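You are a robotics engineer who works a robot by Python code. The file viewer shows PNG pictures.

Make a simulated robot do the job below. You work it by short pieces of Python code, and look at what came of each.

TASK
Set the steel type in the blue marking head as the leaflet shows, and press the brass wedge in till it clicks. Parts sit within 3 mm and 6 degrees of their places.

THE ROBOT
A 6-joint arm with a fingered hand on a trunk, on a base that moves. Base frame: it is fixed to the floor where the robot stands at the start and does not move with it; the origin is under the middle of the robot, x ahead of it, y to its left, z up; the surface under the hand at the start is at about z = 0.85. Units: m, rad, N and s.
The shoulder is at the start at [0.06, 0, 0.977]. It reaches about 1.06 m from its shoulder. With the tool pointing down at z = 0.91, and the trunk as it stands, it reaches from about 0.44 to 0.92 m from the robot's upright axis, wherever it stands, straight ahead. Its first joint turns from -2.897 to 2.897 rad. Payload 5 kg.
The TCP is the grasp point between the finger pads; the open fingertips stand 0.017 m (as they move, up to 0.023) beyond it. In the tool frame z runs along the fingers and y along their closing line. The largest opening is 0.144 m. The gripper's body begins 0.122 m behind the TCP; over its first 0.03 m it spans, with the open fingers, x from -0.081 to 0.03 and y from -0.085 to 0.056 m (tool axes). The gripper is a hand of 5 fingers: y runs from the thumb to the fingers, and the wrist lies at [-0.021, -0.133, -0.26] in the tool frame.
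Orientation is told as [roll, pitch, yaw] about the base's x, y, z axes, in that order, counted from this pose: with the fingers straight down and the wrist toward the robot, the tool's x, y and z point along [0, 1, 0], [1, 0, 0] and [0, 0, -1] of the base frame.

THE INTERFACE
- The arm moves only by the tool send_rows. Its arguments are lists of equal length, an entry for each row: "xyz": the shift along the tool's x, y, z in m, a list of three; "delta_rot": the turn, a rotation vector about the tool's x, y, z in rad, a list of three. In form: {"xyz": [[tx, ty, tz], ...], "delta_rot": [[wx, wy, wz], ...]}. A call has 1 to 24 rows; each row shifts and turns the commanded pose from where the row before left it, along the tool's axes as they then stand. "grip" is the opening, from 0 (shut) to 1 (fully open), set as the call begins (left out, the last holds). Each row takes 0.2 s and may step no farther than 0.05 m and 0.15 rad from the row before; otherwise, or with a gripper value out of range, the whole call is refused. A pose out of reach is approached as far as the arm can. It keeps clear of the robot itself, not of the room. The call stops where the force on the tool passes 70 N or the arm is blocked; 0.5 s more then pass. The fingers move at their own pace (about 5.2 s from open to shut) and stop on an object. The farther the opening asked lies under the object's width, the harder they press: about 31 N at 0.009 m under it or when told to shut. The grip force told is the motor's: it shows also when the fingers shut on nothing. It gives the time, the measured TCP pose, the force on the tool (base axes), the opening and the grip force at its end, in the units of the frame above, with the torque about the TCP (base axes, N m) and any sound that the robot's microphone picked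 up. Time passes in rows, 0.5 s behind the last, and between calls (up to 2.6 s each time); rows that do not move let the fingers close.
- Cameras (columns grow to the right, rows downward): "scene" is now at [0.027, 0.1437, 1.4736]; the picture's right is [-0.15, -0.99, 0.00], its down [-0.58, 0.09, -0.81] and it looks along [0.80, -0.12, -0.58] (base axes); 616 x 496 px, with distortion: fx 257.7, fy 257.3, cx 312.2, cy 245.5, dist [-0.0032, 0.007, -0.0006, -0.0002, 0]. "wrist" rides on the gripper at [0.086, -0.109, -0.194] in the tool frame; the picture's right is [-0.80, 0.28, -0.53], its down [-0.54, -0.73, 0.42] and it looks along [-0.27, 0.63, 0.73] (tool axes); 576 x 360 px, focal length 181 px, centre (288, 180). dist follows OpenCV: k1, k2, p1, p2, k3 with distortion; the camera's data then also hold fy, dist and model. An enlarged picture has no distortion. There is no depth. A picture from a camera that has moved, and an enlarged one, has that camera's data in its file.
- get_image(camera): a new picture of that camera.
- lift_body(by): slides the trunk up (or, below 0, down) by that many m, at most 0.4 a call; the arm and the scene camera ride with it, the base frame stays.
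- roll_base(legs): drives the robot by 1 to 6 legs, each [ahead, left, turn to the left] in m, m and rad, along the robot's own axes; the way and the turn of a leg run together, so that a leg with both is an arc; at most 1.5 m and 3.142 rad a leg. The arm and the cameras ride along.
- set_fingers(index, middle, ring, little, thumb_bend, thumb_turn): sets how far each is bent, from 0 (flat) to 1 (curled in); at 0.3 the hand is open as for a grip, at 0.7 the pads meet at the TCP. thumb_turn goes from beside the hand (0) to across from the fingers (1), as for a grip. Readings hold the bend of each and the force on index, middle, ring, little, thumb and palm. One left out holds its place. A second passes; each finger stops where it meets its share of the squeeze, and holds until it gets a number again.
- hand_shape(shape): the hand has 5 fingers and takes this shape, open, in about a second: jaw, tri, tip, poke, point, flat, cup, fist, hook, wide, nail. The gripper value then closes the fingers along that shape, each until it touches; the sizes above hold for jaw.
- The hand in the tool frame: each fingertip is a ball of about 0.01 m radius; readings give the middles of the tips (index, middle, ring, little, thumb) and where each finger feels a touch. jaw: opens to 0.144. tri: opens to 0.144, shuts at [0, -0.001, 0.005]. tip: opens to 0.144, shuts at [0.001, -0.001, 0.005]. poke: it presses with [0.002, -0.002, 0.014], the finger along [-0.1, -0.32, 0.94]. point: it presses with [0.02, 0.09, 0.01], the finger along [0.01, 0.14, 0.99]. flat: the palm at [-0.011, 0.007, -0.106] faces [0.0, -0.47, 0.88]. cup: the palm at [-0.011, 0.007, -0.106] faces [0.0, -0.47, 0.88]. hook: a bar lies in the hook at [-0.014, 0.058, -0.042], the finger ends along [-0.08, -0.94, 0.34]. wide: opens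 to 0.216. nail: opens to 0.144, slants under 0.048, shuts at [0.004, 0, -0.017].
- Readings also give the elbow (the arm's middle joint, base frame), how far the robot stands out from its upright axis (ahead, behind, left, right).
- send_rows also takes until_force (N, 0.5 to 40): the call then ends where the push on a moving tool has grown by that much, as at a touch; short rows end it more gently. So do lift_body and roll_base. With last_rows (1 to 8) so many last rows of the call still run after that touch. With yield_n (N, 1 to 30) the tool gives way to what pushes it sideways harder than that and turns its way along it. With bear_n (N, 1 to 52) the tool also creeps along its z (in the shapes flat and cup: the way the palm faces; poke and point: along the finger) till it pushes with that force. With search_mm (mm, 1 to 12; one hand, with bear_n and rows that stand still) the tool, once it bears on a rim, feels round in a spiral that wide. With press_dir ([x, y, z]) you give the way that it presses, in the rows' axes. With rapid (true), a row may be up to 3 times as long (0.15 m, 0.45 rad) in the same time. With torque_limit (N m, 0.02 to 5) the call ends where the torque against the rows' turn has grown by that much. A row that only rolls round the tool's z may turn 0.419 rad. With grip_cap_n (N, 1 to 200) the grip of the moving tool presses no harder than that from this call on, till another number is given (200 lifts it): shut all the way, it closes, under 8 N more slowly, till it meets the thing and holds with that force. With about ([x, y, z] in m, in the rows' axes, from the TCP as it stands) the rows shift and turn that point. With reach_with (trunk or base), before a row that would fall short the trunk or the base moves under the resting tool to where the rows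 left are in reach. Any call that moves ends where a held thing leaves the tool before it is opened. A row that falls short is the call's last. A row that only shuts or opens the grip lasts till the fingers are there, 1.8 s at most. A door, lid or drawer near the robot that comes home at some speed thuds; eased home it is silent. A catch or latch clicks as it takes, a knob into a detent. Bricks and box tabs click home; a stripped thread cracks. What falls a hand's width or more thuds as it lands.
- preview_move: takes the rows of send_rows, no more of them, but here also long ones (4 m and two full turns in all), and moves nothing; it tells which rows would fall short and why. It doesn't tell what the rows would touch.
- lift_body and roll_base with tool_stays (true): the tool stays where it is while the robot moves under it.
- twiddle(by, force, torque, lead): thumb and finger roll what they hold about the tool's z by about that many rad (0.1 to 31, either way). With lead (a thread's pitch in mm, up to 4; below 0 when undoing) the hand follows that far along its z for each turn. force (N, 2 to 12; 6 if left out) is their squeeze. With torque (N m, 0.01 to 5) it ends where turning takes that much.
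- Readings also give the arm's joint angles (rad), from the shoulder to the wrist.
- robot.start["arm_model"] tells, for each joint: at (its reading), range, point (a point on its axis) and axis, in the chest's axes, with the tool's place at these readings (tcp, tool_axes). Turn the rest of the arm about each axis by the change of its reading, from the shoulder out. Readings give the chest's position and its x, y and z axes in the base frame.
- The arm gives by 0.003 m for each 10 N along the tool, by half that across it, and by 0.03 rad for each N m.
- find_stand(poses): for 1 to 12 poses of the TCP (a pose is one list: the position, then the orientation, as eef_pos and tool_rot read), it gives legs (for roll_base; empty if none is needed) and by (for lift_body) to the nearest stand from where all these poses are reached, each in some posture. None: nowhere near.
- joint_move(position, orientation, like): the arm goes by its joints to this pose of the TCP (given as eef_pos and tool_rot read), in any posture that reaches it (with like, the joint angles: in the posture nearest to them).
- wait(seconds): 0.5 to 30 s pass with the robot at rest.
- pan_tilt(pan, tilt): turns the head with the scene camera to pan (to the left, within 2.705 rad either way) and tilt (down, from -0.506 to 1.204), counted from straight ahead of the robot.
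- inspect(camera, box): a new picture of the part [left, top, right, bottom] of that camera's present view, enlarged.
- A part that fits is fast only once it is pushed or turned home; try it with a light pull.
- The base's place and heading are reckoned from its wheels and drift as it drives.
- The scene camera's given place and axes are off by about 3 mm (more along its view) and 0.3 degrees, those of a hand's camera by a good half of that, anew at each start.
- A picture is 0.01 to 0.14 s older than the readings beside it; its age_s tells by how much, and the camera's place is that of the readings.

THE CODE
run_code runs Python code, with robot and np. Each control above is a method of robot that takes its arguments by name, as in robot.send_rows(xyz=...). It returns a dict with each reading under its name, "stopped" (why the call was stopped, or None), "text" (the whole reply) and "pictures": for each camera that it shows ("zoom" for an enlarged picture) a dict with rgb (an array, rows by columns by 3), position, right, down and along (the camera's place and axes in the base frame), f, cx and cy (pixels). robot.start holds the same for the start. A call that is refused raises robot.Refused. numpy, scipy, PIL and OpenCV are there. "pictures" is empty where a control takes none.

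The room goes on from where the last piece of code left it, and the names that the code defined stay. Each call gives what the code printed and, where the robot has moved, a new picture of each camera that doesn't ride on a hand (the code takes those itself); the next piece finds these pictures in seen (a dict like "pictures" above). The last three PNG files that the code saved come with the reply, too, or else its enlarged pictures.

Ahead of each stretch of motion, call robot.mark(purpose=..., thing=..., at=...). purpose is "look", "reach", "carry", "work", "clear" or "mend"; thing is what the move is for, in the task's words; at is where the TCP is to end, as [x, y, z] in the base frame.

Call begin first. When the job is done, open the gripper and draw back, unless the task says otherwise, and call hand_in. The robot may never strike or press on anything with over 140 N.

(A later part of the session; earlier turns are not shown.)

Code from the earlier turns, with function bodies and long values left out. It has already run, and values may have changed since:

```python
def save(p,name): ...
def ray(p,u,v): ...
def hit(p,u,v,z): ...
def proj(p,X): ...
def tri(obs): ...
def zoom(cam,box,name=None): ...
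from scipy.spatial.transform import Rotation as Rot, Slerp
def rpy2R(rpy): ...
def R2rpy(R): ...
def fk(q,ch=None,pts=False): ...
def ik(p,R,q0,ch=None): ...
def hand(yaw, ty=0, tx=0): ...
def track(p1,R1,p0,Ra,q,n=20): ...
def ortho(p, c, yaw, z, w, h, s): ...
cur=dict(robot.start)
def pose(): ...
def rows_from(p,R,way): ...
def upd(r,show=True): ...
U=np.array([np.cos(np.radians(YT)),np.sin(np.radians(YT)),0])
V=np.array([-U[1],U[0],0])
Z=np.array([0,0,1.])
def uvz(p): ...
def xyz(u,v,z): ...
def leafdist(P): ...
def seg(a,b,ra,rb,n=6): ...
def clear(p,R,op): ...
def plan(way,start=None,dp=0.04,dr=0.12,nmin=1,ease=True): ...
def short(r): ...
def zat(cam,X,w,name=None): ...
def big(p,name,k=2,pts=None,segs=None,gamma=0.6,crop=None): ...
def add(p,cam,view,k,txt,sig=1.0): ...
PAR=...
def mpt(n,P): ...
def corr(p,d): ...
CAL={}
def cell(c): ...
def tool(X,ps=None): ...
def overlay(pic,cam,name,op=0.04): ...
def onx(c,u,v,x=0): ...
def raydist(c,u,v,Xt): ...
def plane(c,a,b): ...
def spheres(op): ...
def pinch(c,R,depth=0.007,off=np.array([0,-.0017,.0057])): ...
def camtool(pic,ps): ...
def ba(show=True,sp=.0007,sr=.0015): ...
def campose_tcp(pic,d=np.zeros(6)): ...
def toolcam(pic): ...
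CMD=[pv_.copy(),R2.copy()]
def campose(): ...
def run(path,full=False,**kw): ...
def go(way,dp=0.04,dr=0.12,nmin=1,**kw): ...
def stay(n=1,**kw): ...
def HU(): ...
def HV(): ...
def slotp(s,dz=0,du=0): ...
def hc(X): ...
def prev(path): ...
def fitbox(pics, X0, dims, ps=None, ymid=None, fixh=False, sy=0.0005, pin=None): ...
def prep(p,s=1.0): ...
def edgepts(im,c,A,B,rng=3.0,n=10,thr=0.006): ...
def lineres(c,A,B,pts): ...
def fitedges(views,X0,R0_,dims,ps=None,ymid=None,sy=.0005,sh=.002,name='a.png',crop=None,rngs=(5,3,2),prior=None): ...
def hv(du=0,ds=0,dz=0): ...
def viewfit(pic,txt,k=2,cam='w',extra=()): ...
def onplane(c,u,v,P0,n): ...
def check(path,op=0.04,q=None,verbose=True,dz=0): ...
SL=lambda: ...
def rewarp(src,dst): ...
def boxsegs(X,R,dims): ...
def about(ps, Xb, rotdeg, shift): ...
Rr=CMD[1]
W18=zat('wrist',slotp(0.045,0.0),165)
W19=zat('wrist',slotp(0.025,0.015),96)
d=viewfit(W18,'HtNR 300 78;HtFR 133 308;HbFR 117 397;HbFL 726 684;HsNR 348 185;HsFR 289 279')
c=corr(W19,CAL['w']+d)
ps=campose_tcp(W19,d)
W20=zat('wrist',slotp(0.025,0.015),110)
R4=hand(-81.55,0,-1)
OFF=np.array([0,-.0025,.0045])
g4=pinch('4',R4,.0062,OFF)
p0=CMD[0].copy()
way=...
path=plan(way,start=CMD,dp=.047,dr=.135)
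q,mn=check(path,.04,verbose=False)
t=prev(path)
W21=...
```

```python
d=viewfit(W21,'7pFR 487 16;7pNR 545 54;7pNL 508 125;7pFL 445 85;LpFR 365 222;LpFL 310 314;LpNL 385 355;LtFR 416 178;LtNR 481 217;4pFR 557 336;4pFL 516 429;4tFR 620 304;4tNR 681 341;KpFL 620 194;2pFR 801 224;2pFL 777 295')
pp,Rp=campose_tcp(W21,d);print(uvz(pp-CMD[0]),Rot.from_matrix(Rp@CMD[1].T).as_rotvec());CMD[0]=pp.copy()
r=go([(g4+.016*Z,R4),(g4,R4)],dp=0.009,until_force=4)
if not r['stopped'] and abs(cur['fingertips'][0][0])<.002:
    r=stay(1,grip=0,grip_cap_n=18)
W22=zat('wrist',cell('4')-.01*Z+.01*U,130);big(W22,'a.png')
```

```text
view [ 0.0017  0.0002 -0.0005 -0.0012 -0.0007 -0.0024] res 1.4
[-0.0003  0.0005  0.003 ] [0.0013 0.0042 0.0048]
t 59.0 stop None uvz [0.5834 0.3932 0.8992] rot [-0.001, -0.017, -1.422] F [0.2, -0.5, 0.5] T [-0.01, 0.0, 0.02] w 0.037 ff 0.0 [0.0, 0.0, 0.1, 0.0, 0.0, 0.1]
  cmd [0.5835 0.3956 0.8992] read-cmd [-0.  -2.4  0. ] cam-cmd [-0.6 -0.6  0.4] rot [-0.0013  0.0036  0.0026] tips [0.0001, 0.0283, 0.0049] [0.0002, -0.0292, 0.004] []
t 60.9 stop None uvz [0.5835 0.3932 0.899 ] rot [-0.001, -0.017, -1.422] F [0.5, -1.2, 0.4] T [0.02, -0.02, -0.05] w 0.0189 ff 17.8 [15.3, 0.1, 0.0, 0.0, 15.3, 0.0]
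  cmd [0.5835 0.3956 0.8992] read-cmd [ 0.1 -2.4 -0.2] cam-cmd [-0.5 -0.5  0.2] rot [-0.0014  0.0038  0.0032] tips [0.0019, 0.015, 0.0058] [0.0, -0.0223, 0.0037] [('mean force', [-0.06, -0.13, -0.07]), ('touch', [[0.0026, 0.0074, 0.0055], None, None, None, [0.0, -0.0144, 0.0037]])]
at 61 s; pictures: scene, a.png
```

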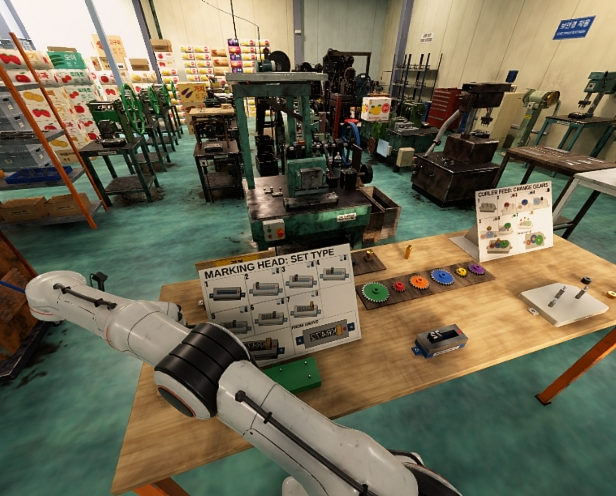

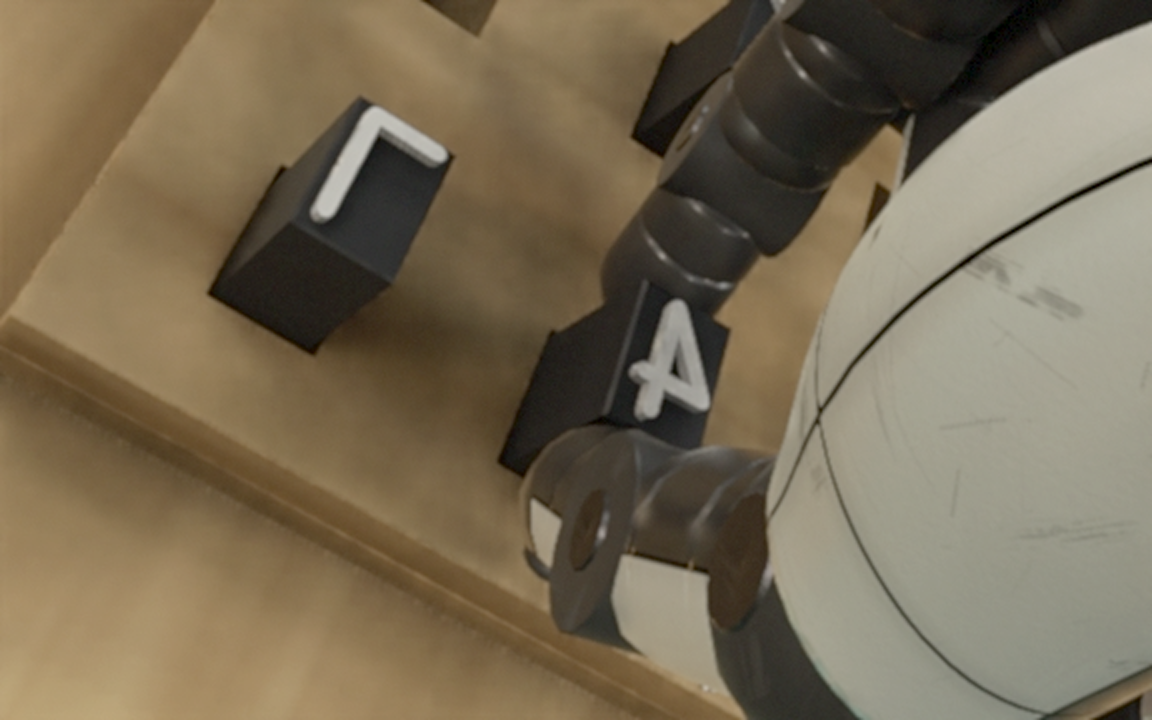

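```python
d22=viewfit(W22,'LpFR 281 166;LpFL 207 293;LpNL 314 355;LtFR 361 96;LtNR 454 155;LtNL 392 284;4pFR 552 329;4pFL 498 462;KpFR 670 41;KpFL 630 136;7pNL 477 37')
ps22=campose_tcp(W22,d22);TOP=PAR['zt']-ps22[0][2];print('top above tcp',TOP)
OFFh=np.array([0.001,-.0035,.0045])
RH=hand(8.1,0,-1);hov=slotp(0.047,0.046)-RH@OFFh
robot.mark(purpose='carry',thing='steel type 4',at=(slotp(0.0405,0.015)-RH@OFFh).tolist())
r=go([(g4+0.018*Z,R4)],dp=0.009,until_force=6)
W23=zat('wrist',CMD[0]-0.015*Z,100)
def tohead(g,Rg,hov,RH,dv=0):
    return [(g+.058*Z+dv*V-.004*U,Rg),(xyz(.53,max(uvz(g)[1]-.015,.365),.985),Rg),(xyz(.492,0.30,1.015),hand(-77,3,-3)),(xyz(.485,0.03,1.04),hand(-56,5,-4)),(xyz(.455,-.24,1.02),hand(-18,1,-2)),(hov+.03*Z+.006*U,hand(6,0,-1)),(hov,RH)]
path=plan(tohead(g4,R4,hov,RH),start=CMD,dp=.048,dr=.135);q,mn=check(path,.02,verbose=False);t=prev(path);print(len(path),mn,t[:200],[hc(p_).round(0) for p_,_ in path[-4:]],[uvz(p_).round(3) for p_,_ in path[:4]])
if not r['stopped'] and t.startswith('every') and mn>.015 and len(path)<=24:
    r=run(path)
    W24=zat('wrist',slotp(0.04,0.0),150);big(W24,'a.png')
    W25=zat('wrist',slotp(0.04,0.02),96);big(W25,'b.png',gamma=.45)
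    S24=zat('scene',slotp(0.05,0.01),60);big(S24,'c.png')
```

```text
view [-0.0004  0.0002 -0.0003 -0.0007 -0.0015 -0.001 ] res 1.1
top above tcp 0.0017785574596655973
t 62.2 stop None uvz [0.584  0.3941 0.9152] rot [0.0, -0.017, -1.422] F [-0.5, 0.3, -1.8] T [0.0, -0.03, 0.02] w 0.0181 ff 18.7 [16.0, 0.0, 0.1, 0.1, 15.9, 0.0]
  cmd [0.5835 0.3956 0.9172] read-cmd [ 0.5 -1.5 -2. ] cam-cmd [ 0.2 -1.4 -0.6] rot [-0.0012  0.0022  0.0031] tips [0.0019, 0.015, 0.0058] [0.0, -0.0223, 0.0037] [('touch', [[0.0021, 0.0079, 0.0052], None, None, None, [-0.0008, -0.0139, 0.004]])]
21 0.03972877808989184 every row is in reach
fingertips at the last pose, as now bent (base frame): [[0.446, -0.3, 0.934], [0.429, -0.317, 1.022], [0.428, -0.341, 1.032], [0.431, -0.358, 1.039], [0.41, -0.307, 0.935]] [array([ 48.,  -4., 114.]), array([ 25.,  33., 100.]), array([ 7., 48., 74.]), array([ 3., 48., 51.])] [array([0.582, 0.396, 0.941]), array([0.556, 0.39 , 0.974]), array([0.519, 0.37 , 0.992]), array([0.499, 0.331, 1.008])]
t 68.0 stop None uvz [ 0.3824 -0.3639  0.9375] rot [0.005, -0.021, 0.145] F [0.1, 0.4, -1.8] T [0.0, 0.02, -0.02] w 0.0175 ff 18.1 [16.0, 0.0, 0.0, 0.0, 16.1, 0.1]
  cmd [ 0.3812 -0.3621  0.9422] read-cmd [ 1.3 -1.9 -4.7] cam-cmd [ 1.5 -0.6 -3.8] rot [ 0.0028 -0.0031  0.0043] tips [0.0019, 0.015, 0.0058] [0.0005, -0.0213, 0.0041] [('touch', [[0.0025, 0.008, 0.0047], None, None, None, [0.0013, -0.0134, 0.0041]])]
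at 68 s; pictures: scene, a.png, b.png, c.png
```

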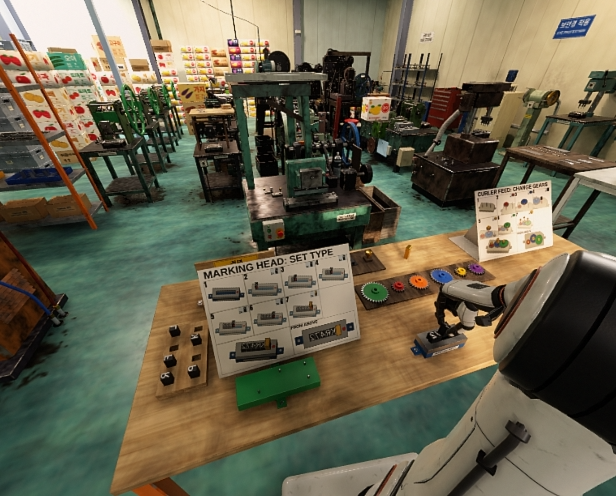

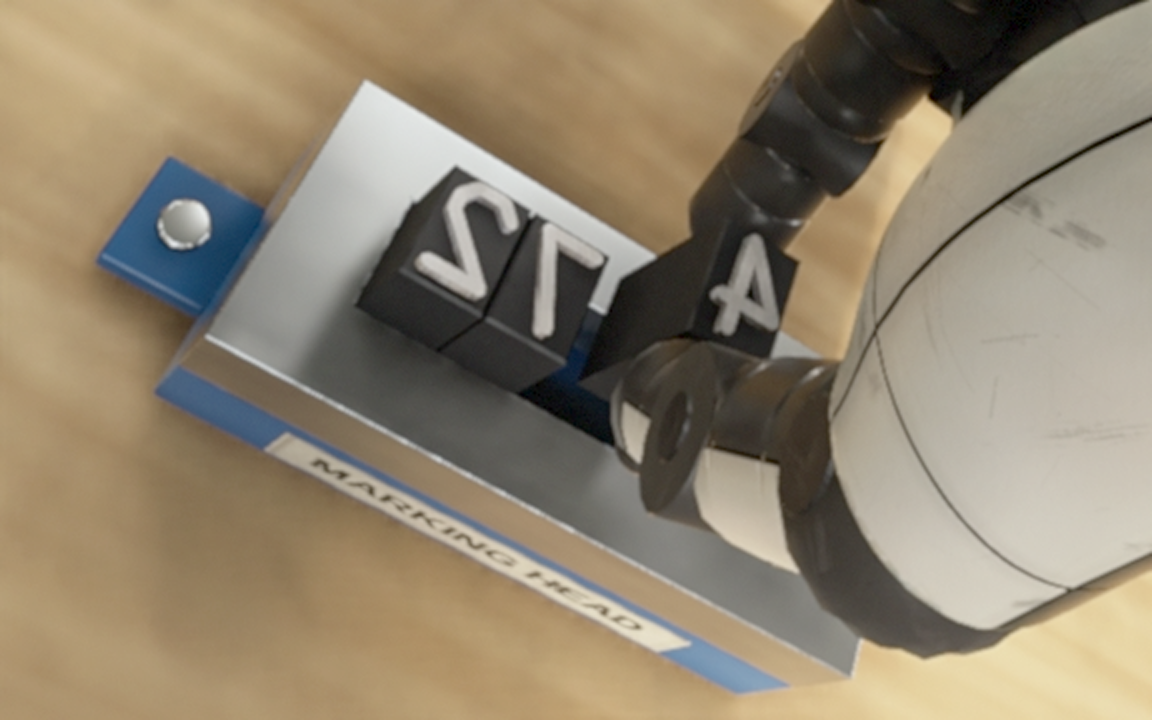

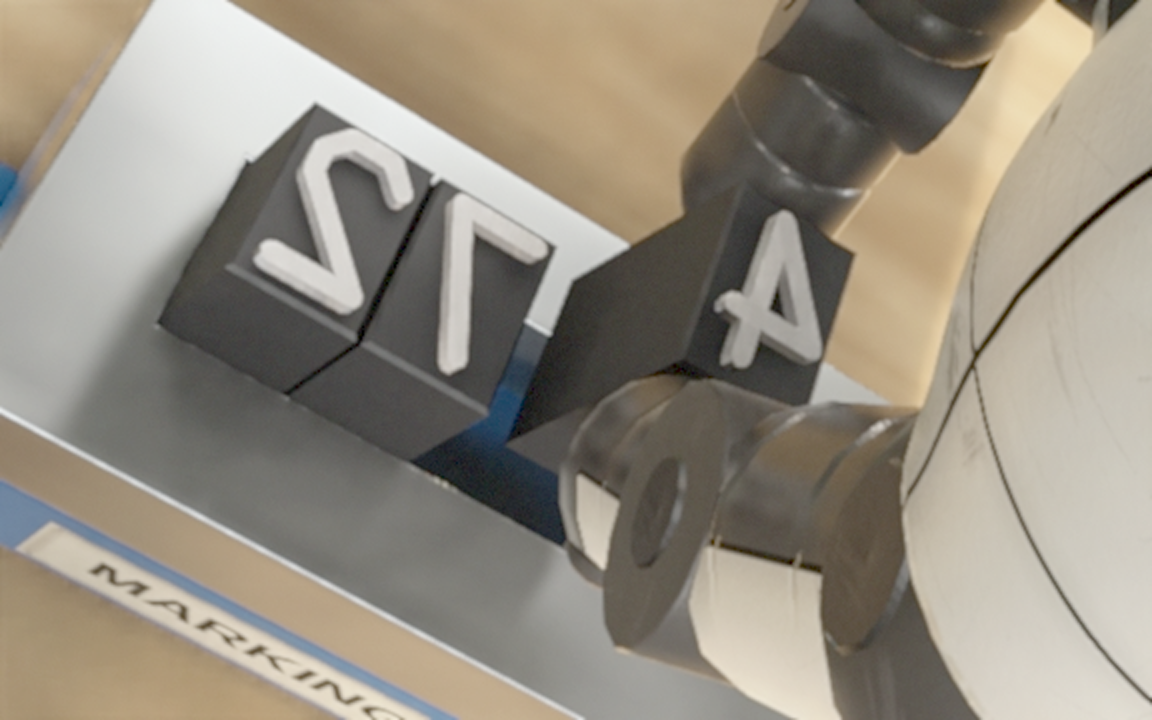

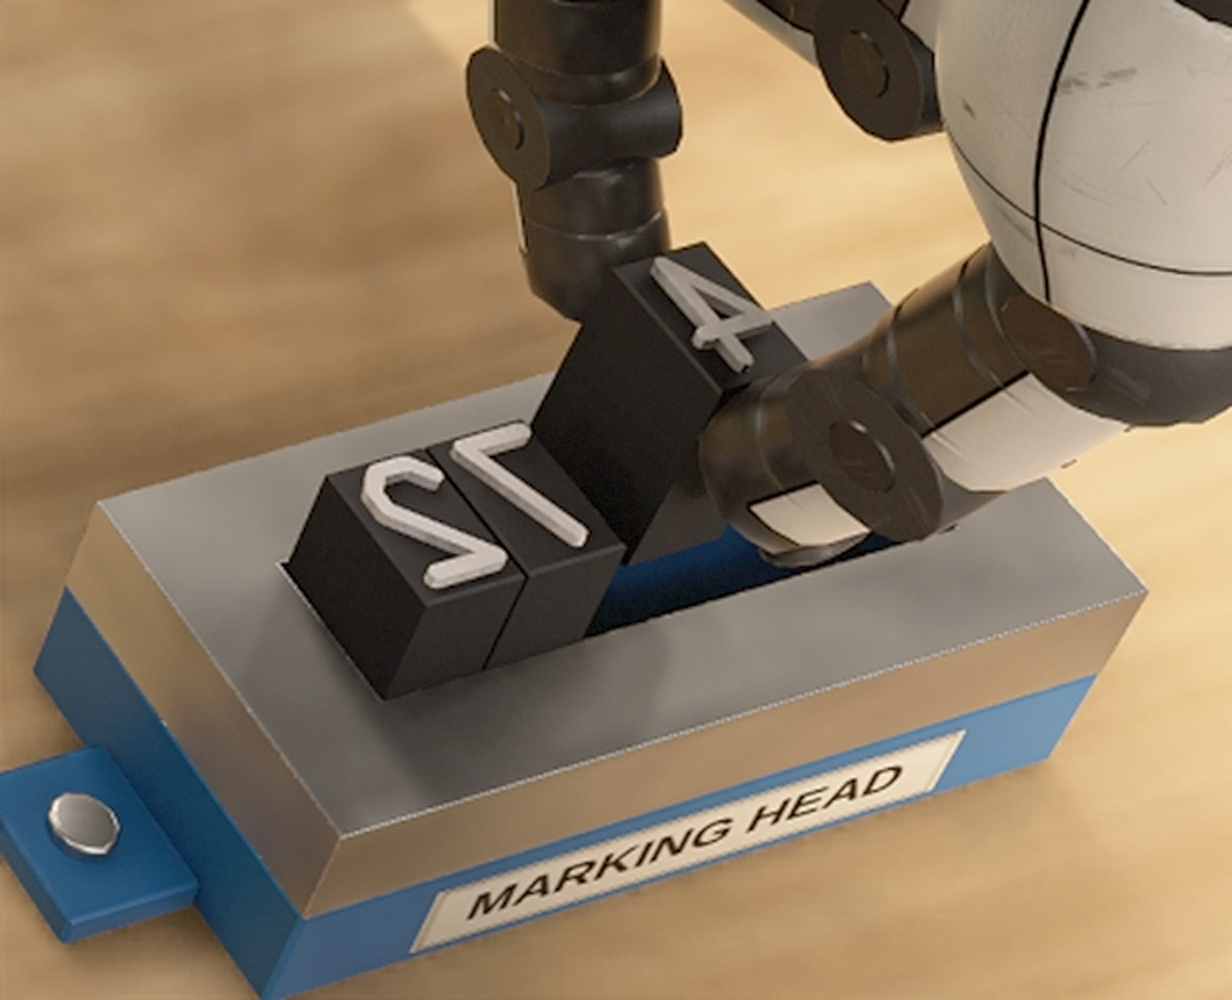

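```python
d=viewfit(W24,'HtFL 366 79;HtNL 206 335;HbNL 155 391;HtNR 851 677;HbNR 738 695',extra=((W25,'HsFL 246 160;HsNL 157 325'),))
c=corr(W25,CAL['w']+d);ps=campose_tcp(W25,d);print('tcp',hc(ps[0]),'pinch',hc(ps[0]+ps[1]@np.array([.002,-.003,.0045])))
ds=viewfit(S24,'HtFL 99 501;HtNL 340 836;HtNR 1148 590;HtFR 870 281;HbFL 33 668;HbNR 1048 757;HsFL 279 563;HsNL 386 700',cam='s');cs=corr(S24,CAL['s']+ds)
def corners(c,pts,zt,h=.0415):
    for n,uv in pts.items(): print('  ',n,hc(hit(c,uv[0]/2-.25,uv[1]/2-.25,zt if n[0]=='t' else zt-h)).round(2))
zt=ps[0][2]+TOP
corners(c,{'bFL':(574,282),'bNL':(508,440),'tFR':(855,254),'tFL':(742,183),'tNL':(683,362)},zt)
corners(cs,{'tFL':(611,268),'tFR':(705,241),'bNL':(625,565),'tNL':(722,393)},zt)
print('seated');corners(c,{'t2FL':(315,102),'t7FR':(556,248),'t7NR':(487,415),'t2NL':(225,268)},PAR['hz']+.0218)
corners(cs,{'t2FL':(327,476),'t7FR':(522,418),'t7NR':(626,546),'t2NL':(426,604)},PAR['hz']+.0218)
big(c,'a.png',k=4,gamma=.45,crop=[180,70,440,290],segs=SL())
```

```text
view [ 0.0012  0.      0.0006 -0.0006 -0.0004  0.0006] res 2.0
tcp [ 5.4609 49.6473 46.8651] pinch [ 2.5447 47.6467 42.3106]
view [ 0.     -0.0002  0.     -0.0005 -0.0001 -0.    ] res 2.3
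   bFL [15.48 41.15  7.14]
   bNL [-6.2  41.07  7.14]
   tFR [13.72 56.38 48.64]
   tFL [13.76 40.94 48.64]
   tNL [-8.08 41.63 48.64]
   tFL [13.55 41.03 48.64]
   tFR [13.64 56.84 48.64]
   bNL [-6.55 41.78  7.14]
   tNL [-8.21 41.62 48.64]
seated
   t2FL [10.4   0.36 21.8 ]
   t7FR [10.21 32.78 21.8 ]
   t7NR [-11.34  32.98  21.8 ]
   t2NL [-11.53   0.29  21.8 ]
   t2FL [10.24  0.22 21.8 ]
   t7FR [10.52 32.94 21.8 ]
   t7NR [-11.3   32.94  21.8 ]
   t2NL [-11.16   0.28  21.8 ]
at 68 s; pictures: a.png
```

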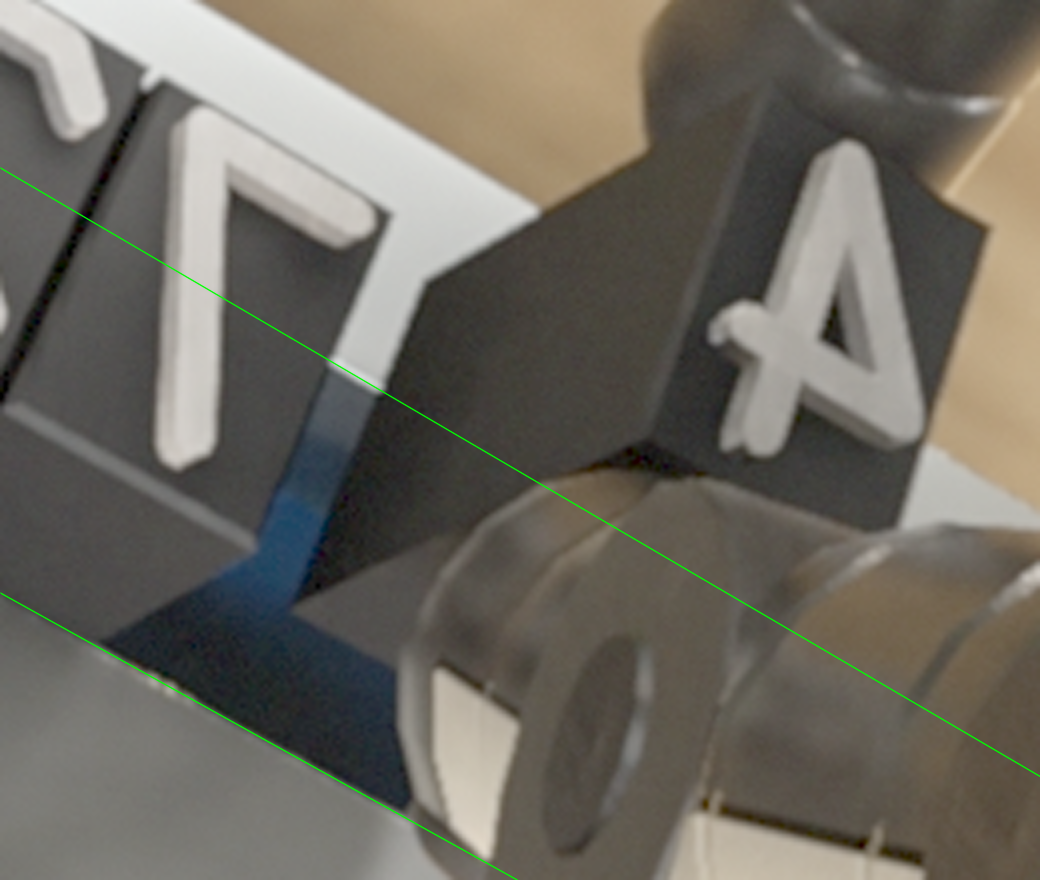

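```python
CMD[0]=ps[0].copy();Xb=slotp(.0486,.0082,.0041)
a=about(ps,Xb,[0,1.8,0],hv(-4.1,-5,-5.2))
r=go([a],dp=0.005)
W26=zat('wrist',slotp(0.04,0.0),150);big(W26,'a.png')
W27=zat('wrist',slotp(0.035,0.012),96);big(W27,'b.png',gamma=.45)
```

```text
t 68.7 stop None uvz [ 0.3801 -0.3599  0.9336] rot [0.007, 0.014, 0.145] F [-0.2, 0.6, -0.8] T [0.02, 0.01, 0.02] w 0.0175 ff 17.8 [16.1, 0.1, 0.1, 0.0, 15.9, 0.1]
  cmd [ 0.3803 -0.3587  0.9332] read-cmd [-0.3 -1.2  0.4] cam-cmd [-0.6 -0.1  0.9] rot [ 0.0037 -0.0002  0.0043] tips [0.0019, 0.015, 0.0058] [0.0005, -0.0213, 0.0041] [('touch', [[0.0023, 0.008, 0.005], None, None, None, [0.0009, -0.0142, 0.0035]])]
at 69 s; pictures: scene, a.png, b.png
```

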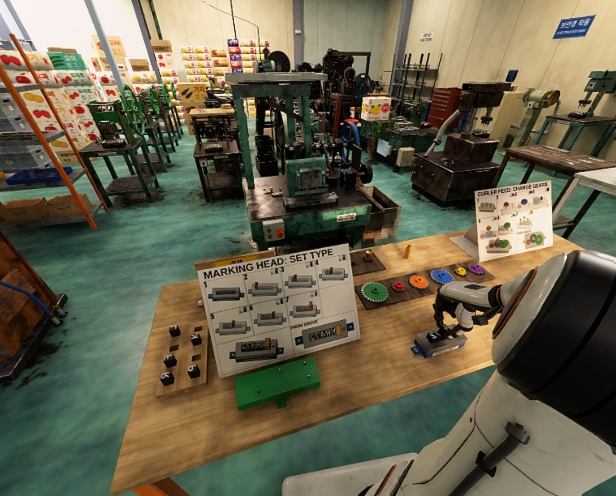

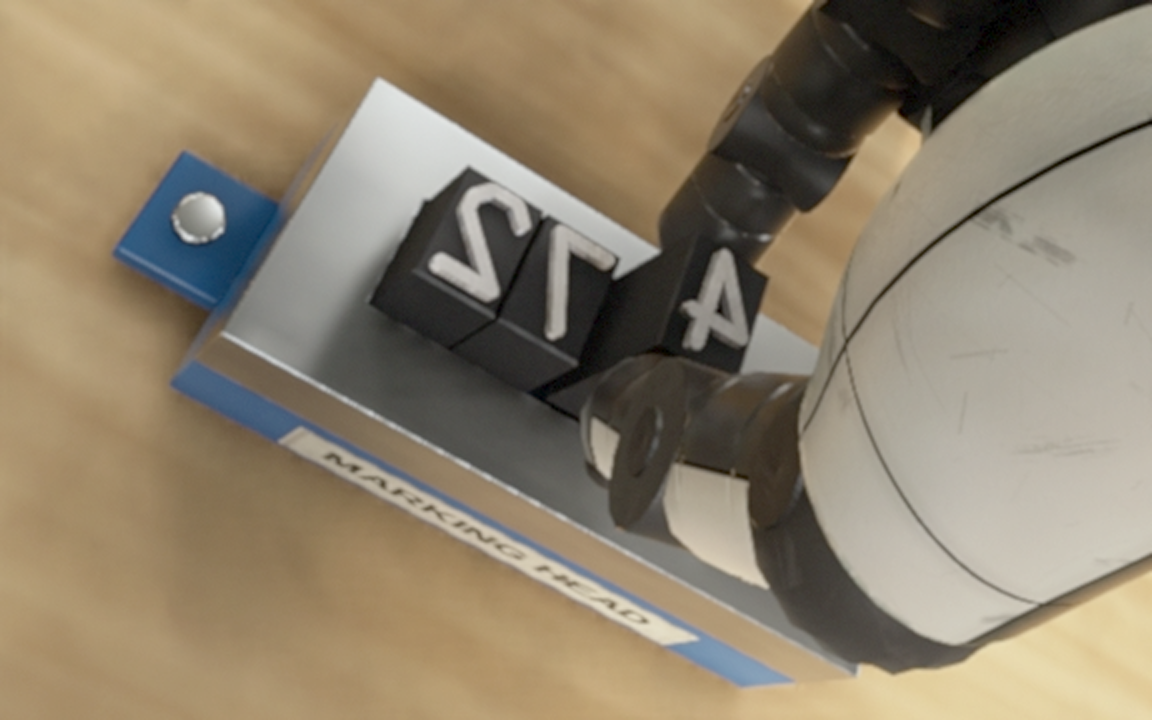

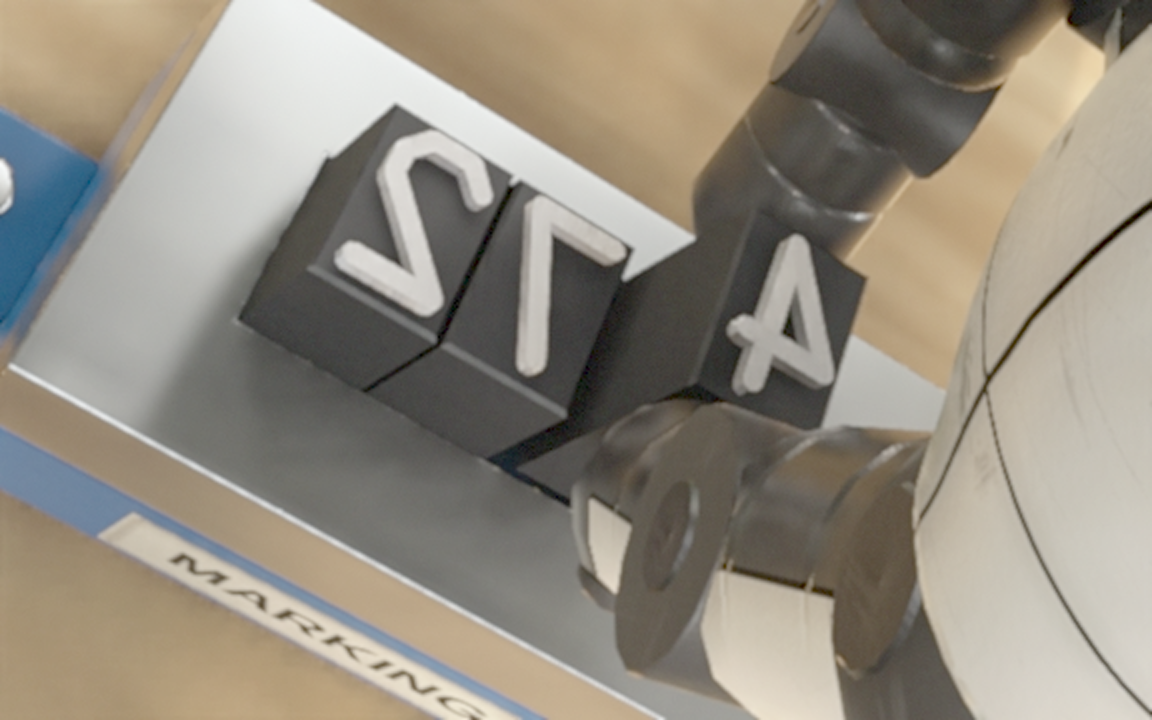

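```python
d=viewfit(W26,'HtFL 379 76;HtNL 222 331;HbNL 170 385;HbNR 742 689',extra=((W27,'HsFL 327 156;HsNL 238 318'),))
c=corr(W27,CAL['w']+d);ps=campose_tcp(W27,d);print('tcp',hc(ps[0]));zt=ps[0][2]+TOP
corners(c,{'bNL':(517,468),'tFR':(867,279),'tNL':(696,386)},zt,.0404)
bn=hc(hit(c,517/2-.25,468/2-.25,zt-.0404));du=-(bn[0]+10.9);print(du,bn)
CMD[0]=ps[0].copy();p0=CMD[0].copy();Rr=CMD[1]
if abs(du)<1:
    gap=bn[1]-32.9;dep=bn[2]-.8
    r=run([(p0+hv(du,-.3,-dep*.6),Rr),(p0+hv(du,-.6,-dep-1.5),Rr),(p0+hv(du,-gap*.4,-dep-6),Rr),(p0+hv(du,-gap*.6,-dep-11),Rr),(p0+hv(du,-gap*.8,-dep-16),Rr),(p0+hv(du,-gap,-dep-18.3),Rr),(p0+hv(du,-gap-.9,-dep-18.6),Rr)],until_force=4)
    W28=zat('wrist',slotp(0.04,0.0),160);big(W28,'a.png')
    W29=zat('wrist',slotp(0.03,0.012),96);big(W29,'b.png',gamma=.45)
```

```text
view [ 0.0002  0.0005  0.0005  0.0013 -0.0012 -0.002 ] res 1.4
tcp [ 2.1382 45.0483 41.9563]
   bNL [-11.74  36.13   3.33]
   tFR [10.19 51.66 43.73]
   tNL [-11.09  37.36  43.73]
0.8439452045345757 [-11.7439  36.1261   3.3349]
t 70.4 stop None uvz [ 0.3805 -0.3566  0.9134] rot [0.007, 0.014, 0.145] F [0.8, 0.4, -1.3] T [-0.04, 0.01, 0.04] w 0.0175 ff 17.9 [16.3, 0.1, 0.1, 0.1, 16.2, 0.1]
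  cmd [ 0.3808 -0.355   0.9124] read-cmd [-0.3 -1.6  1. ] cam-cmd [ 0.4 -0.6  1.4] rot [ 0.0049 -0.0005  0.0028] tips [0.0019, 0.015, 0.0058] [0.0005, -0.0213, 0.0041] [('touch', [[0.0028, 0.0077, 0.0041], None, None, None, [0.0012, -0.0139, 0.0031]])]
at 70 s; pictures: scene, a.png, b.png
```

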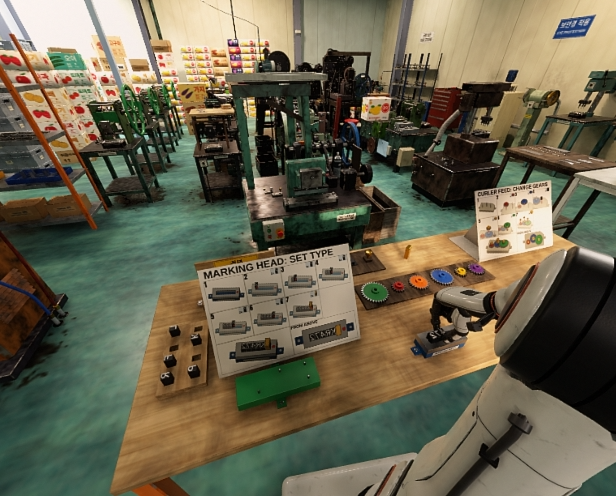

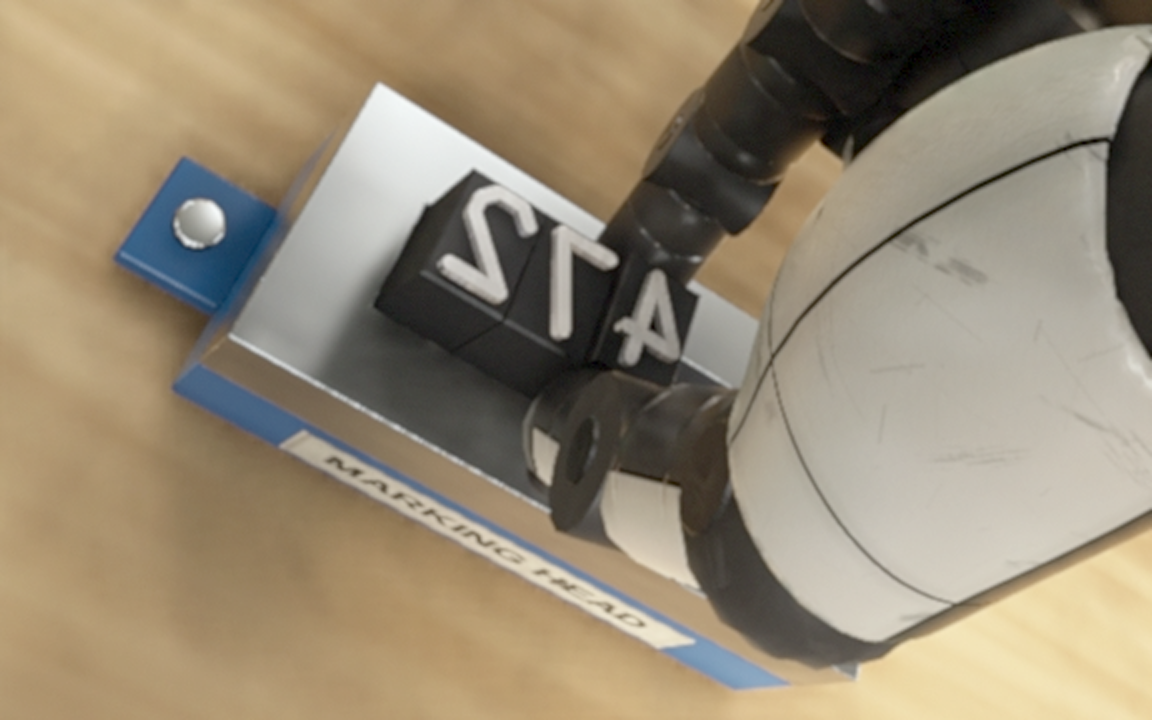

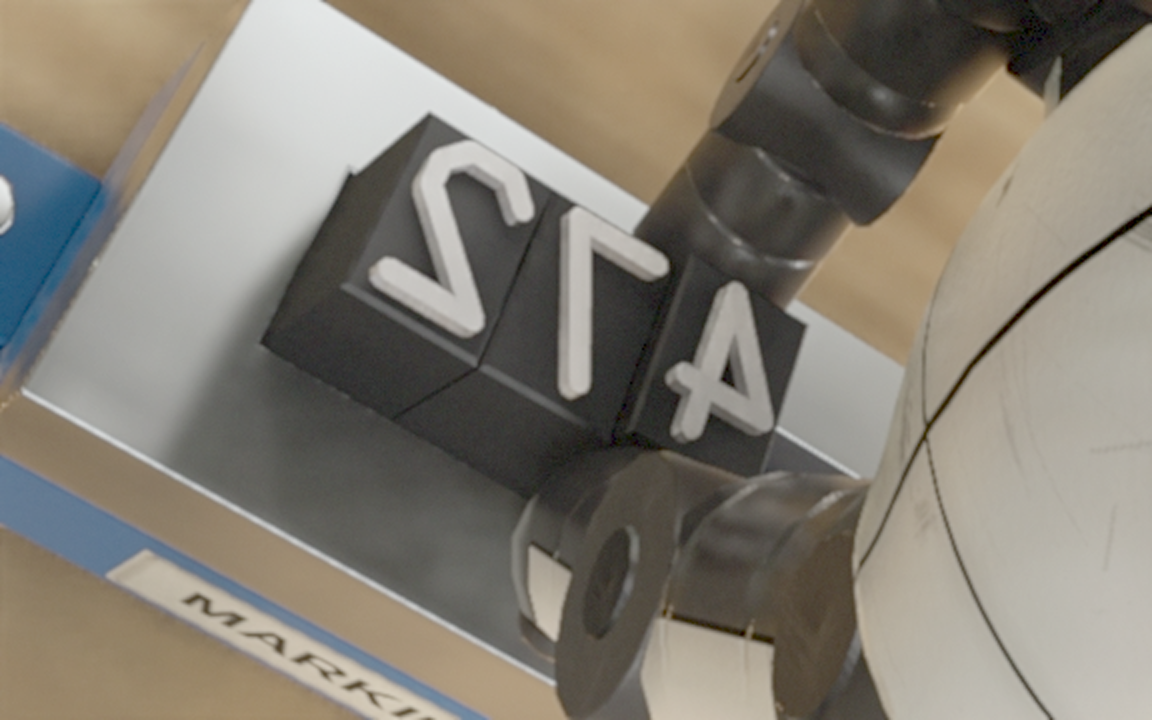

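```python
r=run([(CMD[0]+hv(0,-.2,-1.6),Rr)],until_force=3)
robot.mark(purpose='clear',thing='steel type 4',at=(CMD[0]+0.035*Z).tolist())
r=stay(1,grip=0.052/0.144,grip_cap_n=200)
W30=zat('wrist',slotp(0.03,0.012),110);big(W30,'c.png',gamma=.45)
RR=hand(98.45,-10,-2);OFF=np.array([0.0005,-.003,.0045]);gR=pinch('R',RR,.0062,OFF)
p0=CMD[0].copy()
way=[(p0+.035*Z,CMD[1]),(p0+.062*Z+.06*V+.022*U,hand(22,-2,0)),(xyz(.445,0.0,1.0),hand(68,-6,-1)),(xyz(.455,0.30,.975),hand(93,-10,-2)),(gR+.046*Z-.008*U-.018*V,RR),(gR+.026*Z,RR)]
path=plan(way,start=CMD,dp=.047,dr=.135);q,mn=check(path,.04,verbose=False);t=prev(path);print(len(path),mn,q,t[:150])
if t.startswith('every') and mn>.02:
    robot.mark(purpose='reach',thing='steel type R',at=gR.tolist())
    r=run(path,grip=0.036/0.144);print(cur['fingertips'])
    W31=zat('wrist',cell('R')-.015*Z-.015*V,170);big(W31,'a.png')
    S31=zat('scene',slotp(.05,.0),60);big(S31,'b.png')
```

```text
t 71.1 stop None uvz [ 0.3801 -0.3558  0.9118] rot [0.006, 0.013, 0.145] F [0.8, -0.2, -1.2] T [0.04, -0.03, -0.01] w 0.0175 ff 17.9 [16.9, 0.0, 0.0, 0.0, 15.7, 0.0]
  cmd [ 0.3808 -0.3548  0.9108] read-cmd [-0.7 -1.   1. ] cam-cmd [-0.5 -0.2  1.7] rot [ 0.0052 -0.0002  0.0034] tips [0.0019, 0.015, 0.0058] [0.0005, -0.0213, 0.0041] [('touch', [[0.0032, 0.0079, 0.0047], None, None, None, [0.0009, -0.0133, 0.0033]])]
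t 72.8 stop None uvz [ 0.3797 -0.3564  0.9109] rot [0.006, 0.016, 0.144] F [0.0, 0.3, -0.4] T [0.0, 0.03, 0.01] w 0.0541 ff 0.0 [0.0, 0.0, 0.0, 0.0, 0.0, 0.0]
  cmd [ 0.3808 -0.3548  0.9108] read-cmd [-1.1 -1.6  0.1] cam-cmd [-0.5 -0.1  1.9] rot [0.0019 0.0014 0.0031] tips [0.0003, 0.0357, 0.0048] [-0.0004, -0.0375, 0.0044] [('mean force', [0.24, -0.14, -0.34])]
19 0.02666119341294379 [-0.7398  0.2489  0.      1.9475  0.7272  0.6956 -1.8947] every row is in reach
fingertips at the last pose, as now bent (base frame): [[0.412, 0.503, 0.924], [0.418, 0.459, 0.996], [0.439, 0.459, 1.011], [0.
t 77.7 stop None uvz [0.4811 0.4    0.9271] rot [-0.171, -0.037, 1.72] F [0.2, -0.1, -0.2] T [0.0, -0.03, -0.01] w 0.0326 ff 0.0 [0.0, 0.0, 0.0, 0.0, 0.0, 0.0]
  cmd [0.4829 0.401  0.9253] read-cmd [-1.8 -1.   1.8] cam-cmd [-3.   1.3  3.6] rot [0.001  0.0024 0.002 ] tips [-0.0004, 0.0277, 0.0056] [0.0006, -0.0286, 0.0057] []
[[-0.0004, 0.0277, 0.0056], [-0.0123, -0.0047, -0.0674], [-0.0354, -0.0104, -0.078], [-0.0512, -0.0109, -0.0879], [0.0006, -0.0286, 0.0057]]
at 78 s; pictures: scene, c.png, a.png, b.png
```

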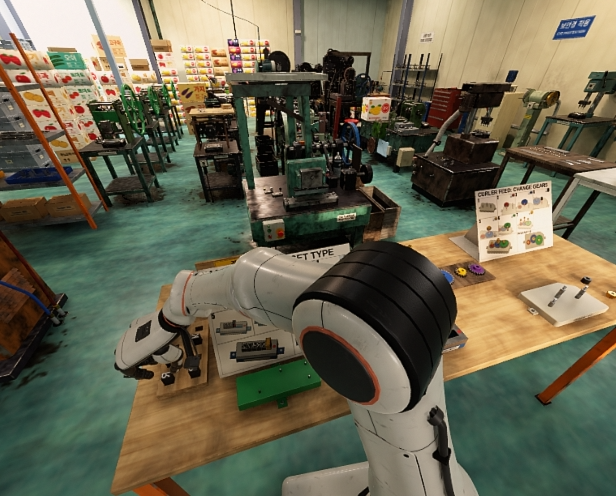

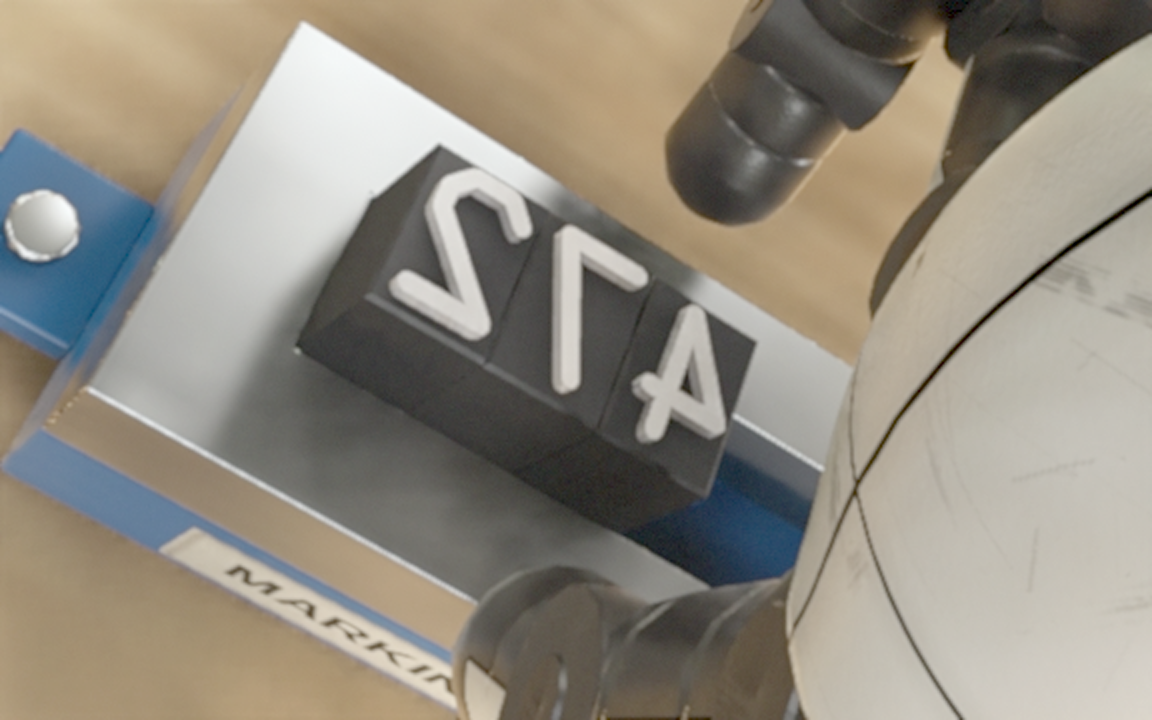

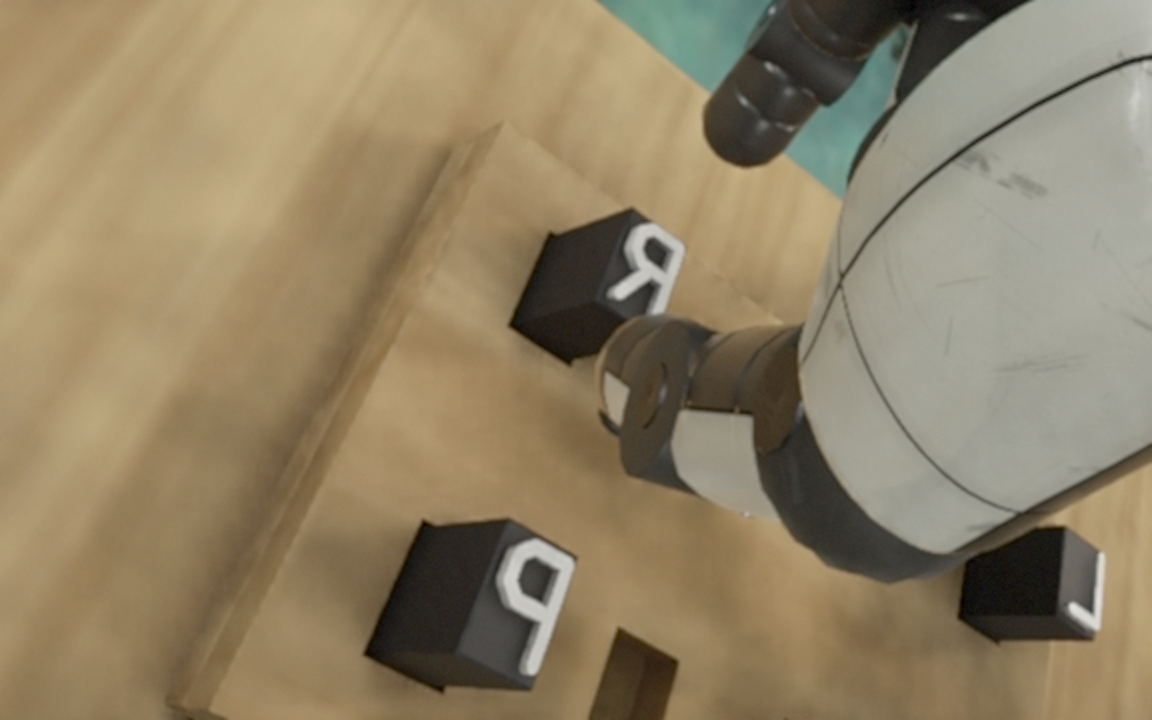

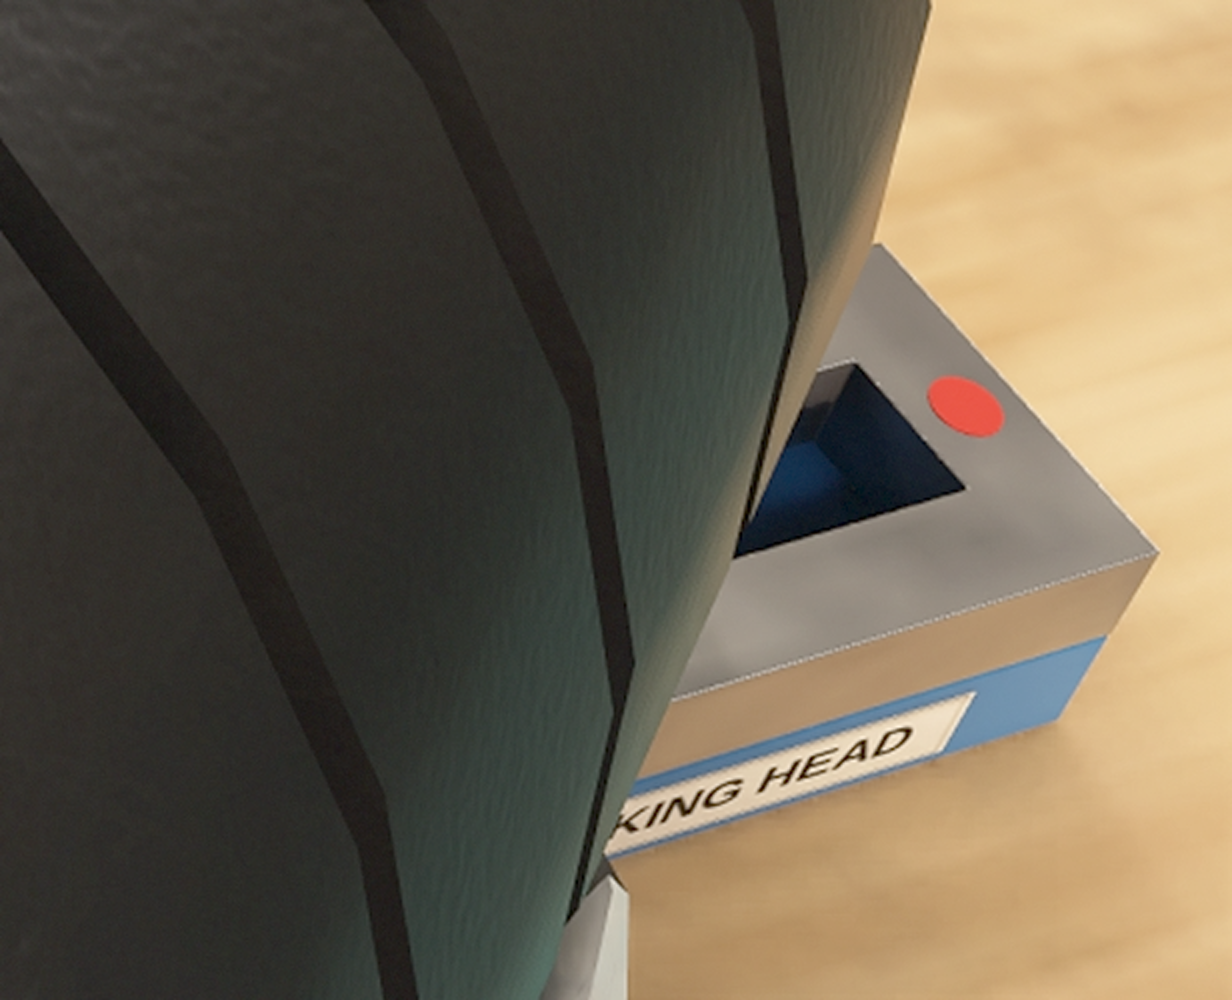

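```python
d=viewfit(W31,'RpNL 551 231;RpNR 508 325;RpFR 570 365;RtNL 633 206;PpNL 424 519;PpNR 364 654;PpFR 443 693;PtNL 508 518;PtNR 457 650;PtFR 530 690;2pNL 619 627;2pFL 679 661;LpNR 958 618;LpFR 999 643;LtNL 1065 525;LtFR 1092 640')
pp,Rp=campose_tcp(W31,d);print(uvz(pp-CMD[0]),Rot.from_matrix(Rp@CMD[1].T).as_rotvec());CMD[0]=pp.copy()
r=go([(gR+.016*Z,RR),(gR,RR)],dp=0.009,until_force=4)
if not r['stopped'] and abs(cur['fingertips'][0][0])<.002:
    r=stay(1,grip=0,grip_cap_n=18)
W32=zat('wrist',cell('R')-.015*Z-.02*V,170);big(W32,'a.png')
```

```text
view [ 0.0007  0.002   0.0001 -0.0002 -0.0016 -0.0018] res 2.0
[-0.0015  0.      0.0031] [-0.0008  0.0021  0.0037]
t 79.4 stop None uvz [0.4815 0.3997 0.8971] rot [-0.172, -0.035, 1.72] F [0.5, 0.2, 1.4] T [0.0, -0.05, 0.03] w 0.0326 ff 0.0 [0.0, 0.0, 0.0, 0.0, 0.1, 0.1]
  cmd [0.4829 0.401  0.8993] read-cmd [-1.4 -1.3 -2.2] cam-cmd [-0.7 -0.4 -1.4] rot [-0.0006  0.0025  0.0006] tips [-0.0004, 0.0277, 0.0056] [0.0006, -0.0286, 0.0057] []
t 81.0 stop None uvz [0.4813 0.3998 0.897 ] rot [-0.172, -0.036, 1.718] F [-0.3, -0.9, -0.4] T [0.03, 0.03, 0.02] w 0.0136 ff 18.1 [18.6, 0.0, 0.0, 0.0, 18.6, 0.1]
  cmd [0.4829 0.401  0.8993] read-cmd [-1.6 -1.2 -2.3] cam-cmd [-0.8 -0.3 -1.5] rot [-0.0001  0.0027  0.0003] tips [0.001, 0.0148, 0.0062] [0.0003, -0.0217, 0.0034] [('mean force', [0.0, -0.11, 0.18]), ('touch', [[0.0009, 0.009, 0.0053], None, None, None, [0.0004, -0.0132, 0.0052]])]
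at 81 s; pictures: scene, a.png
```

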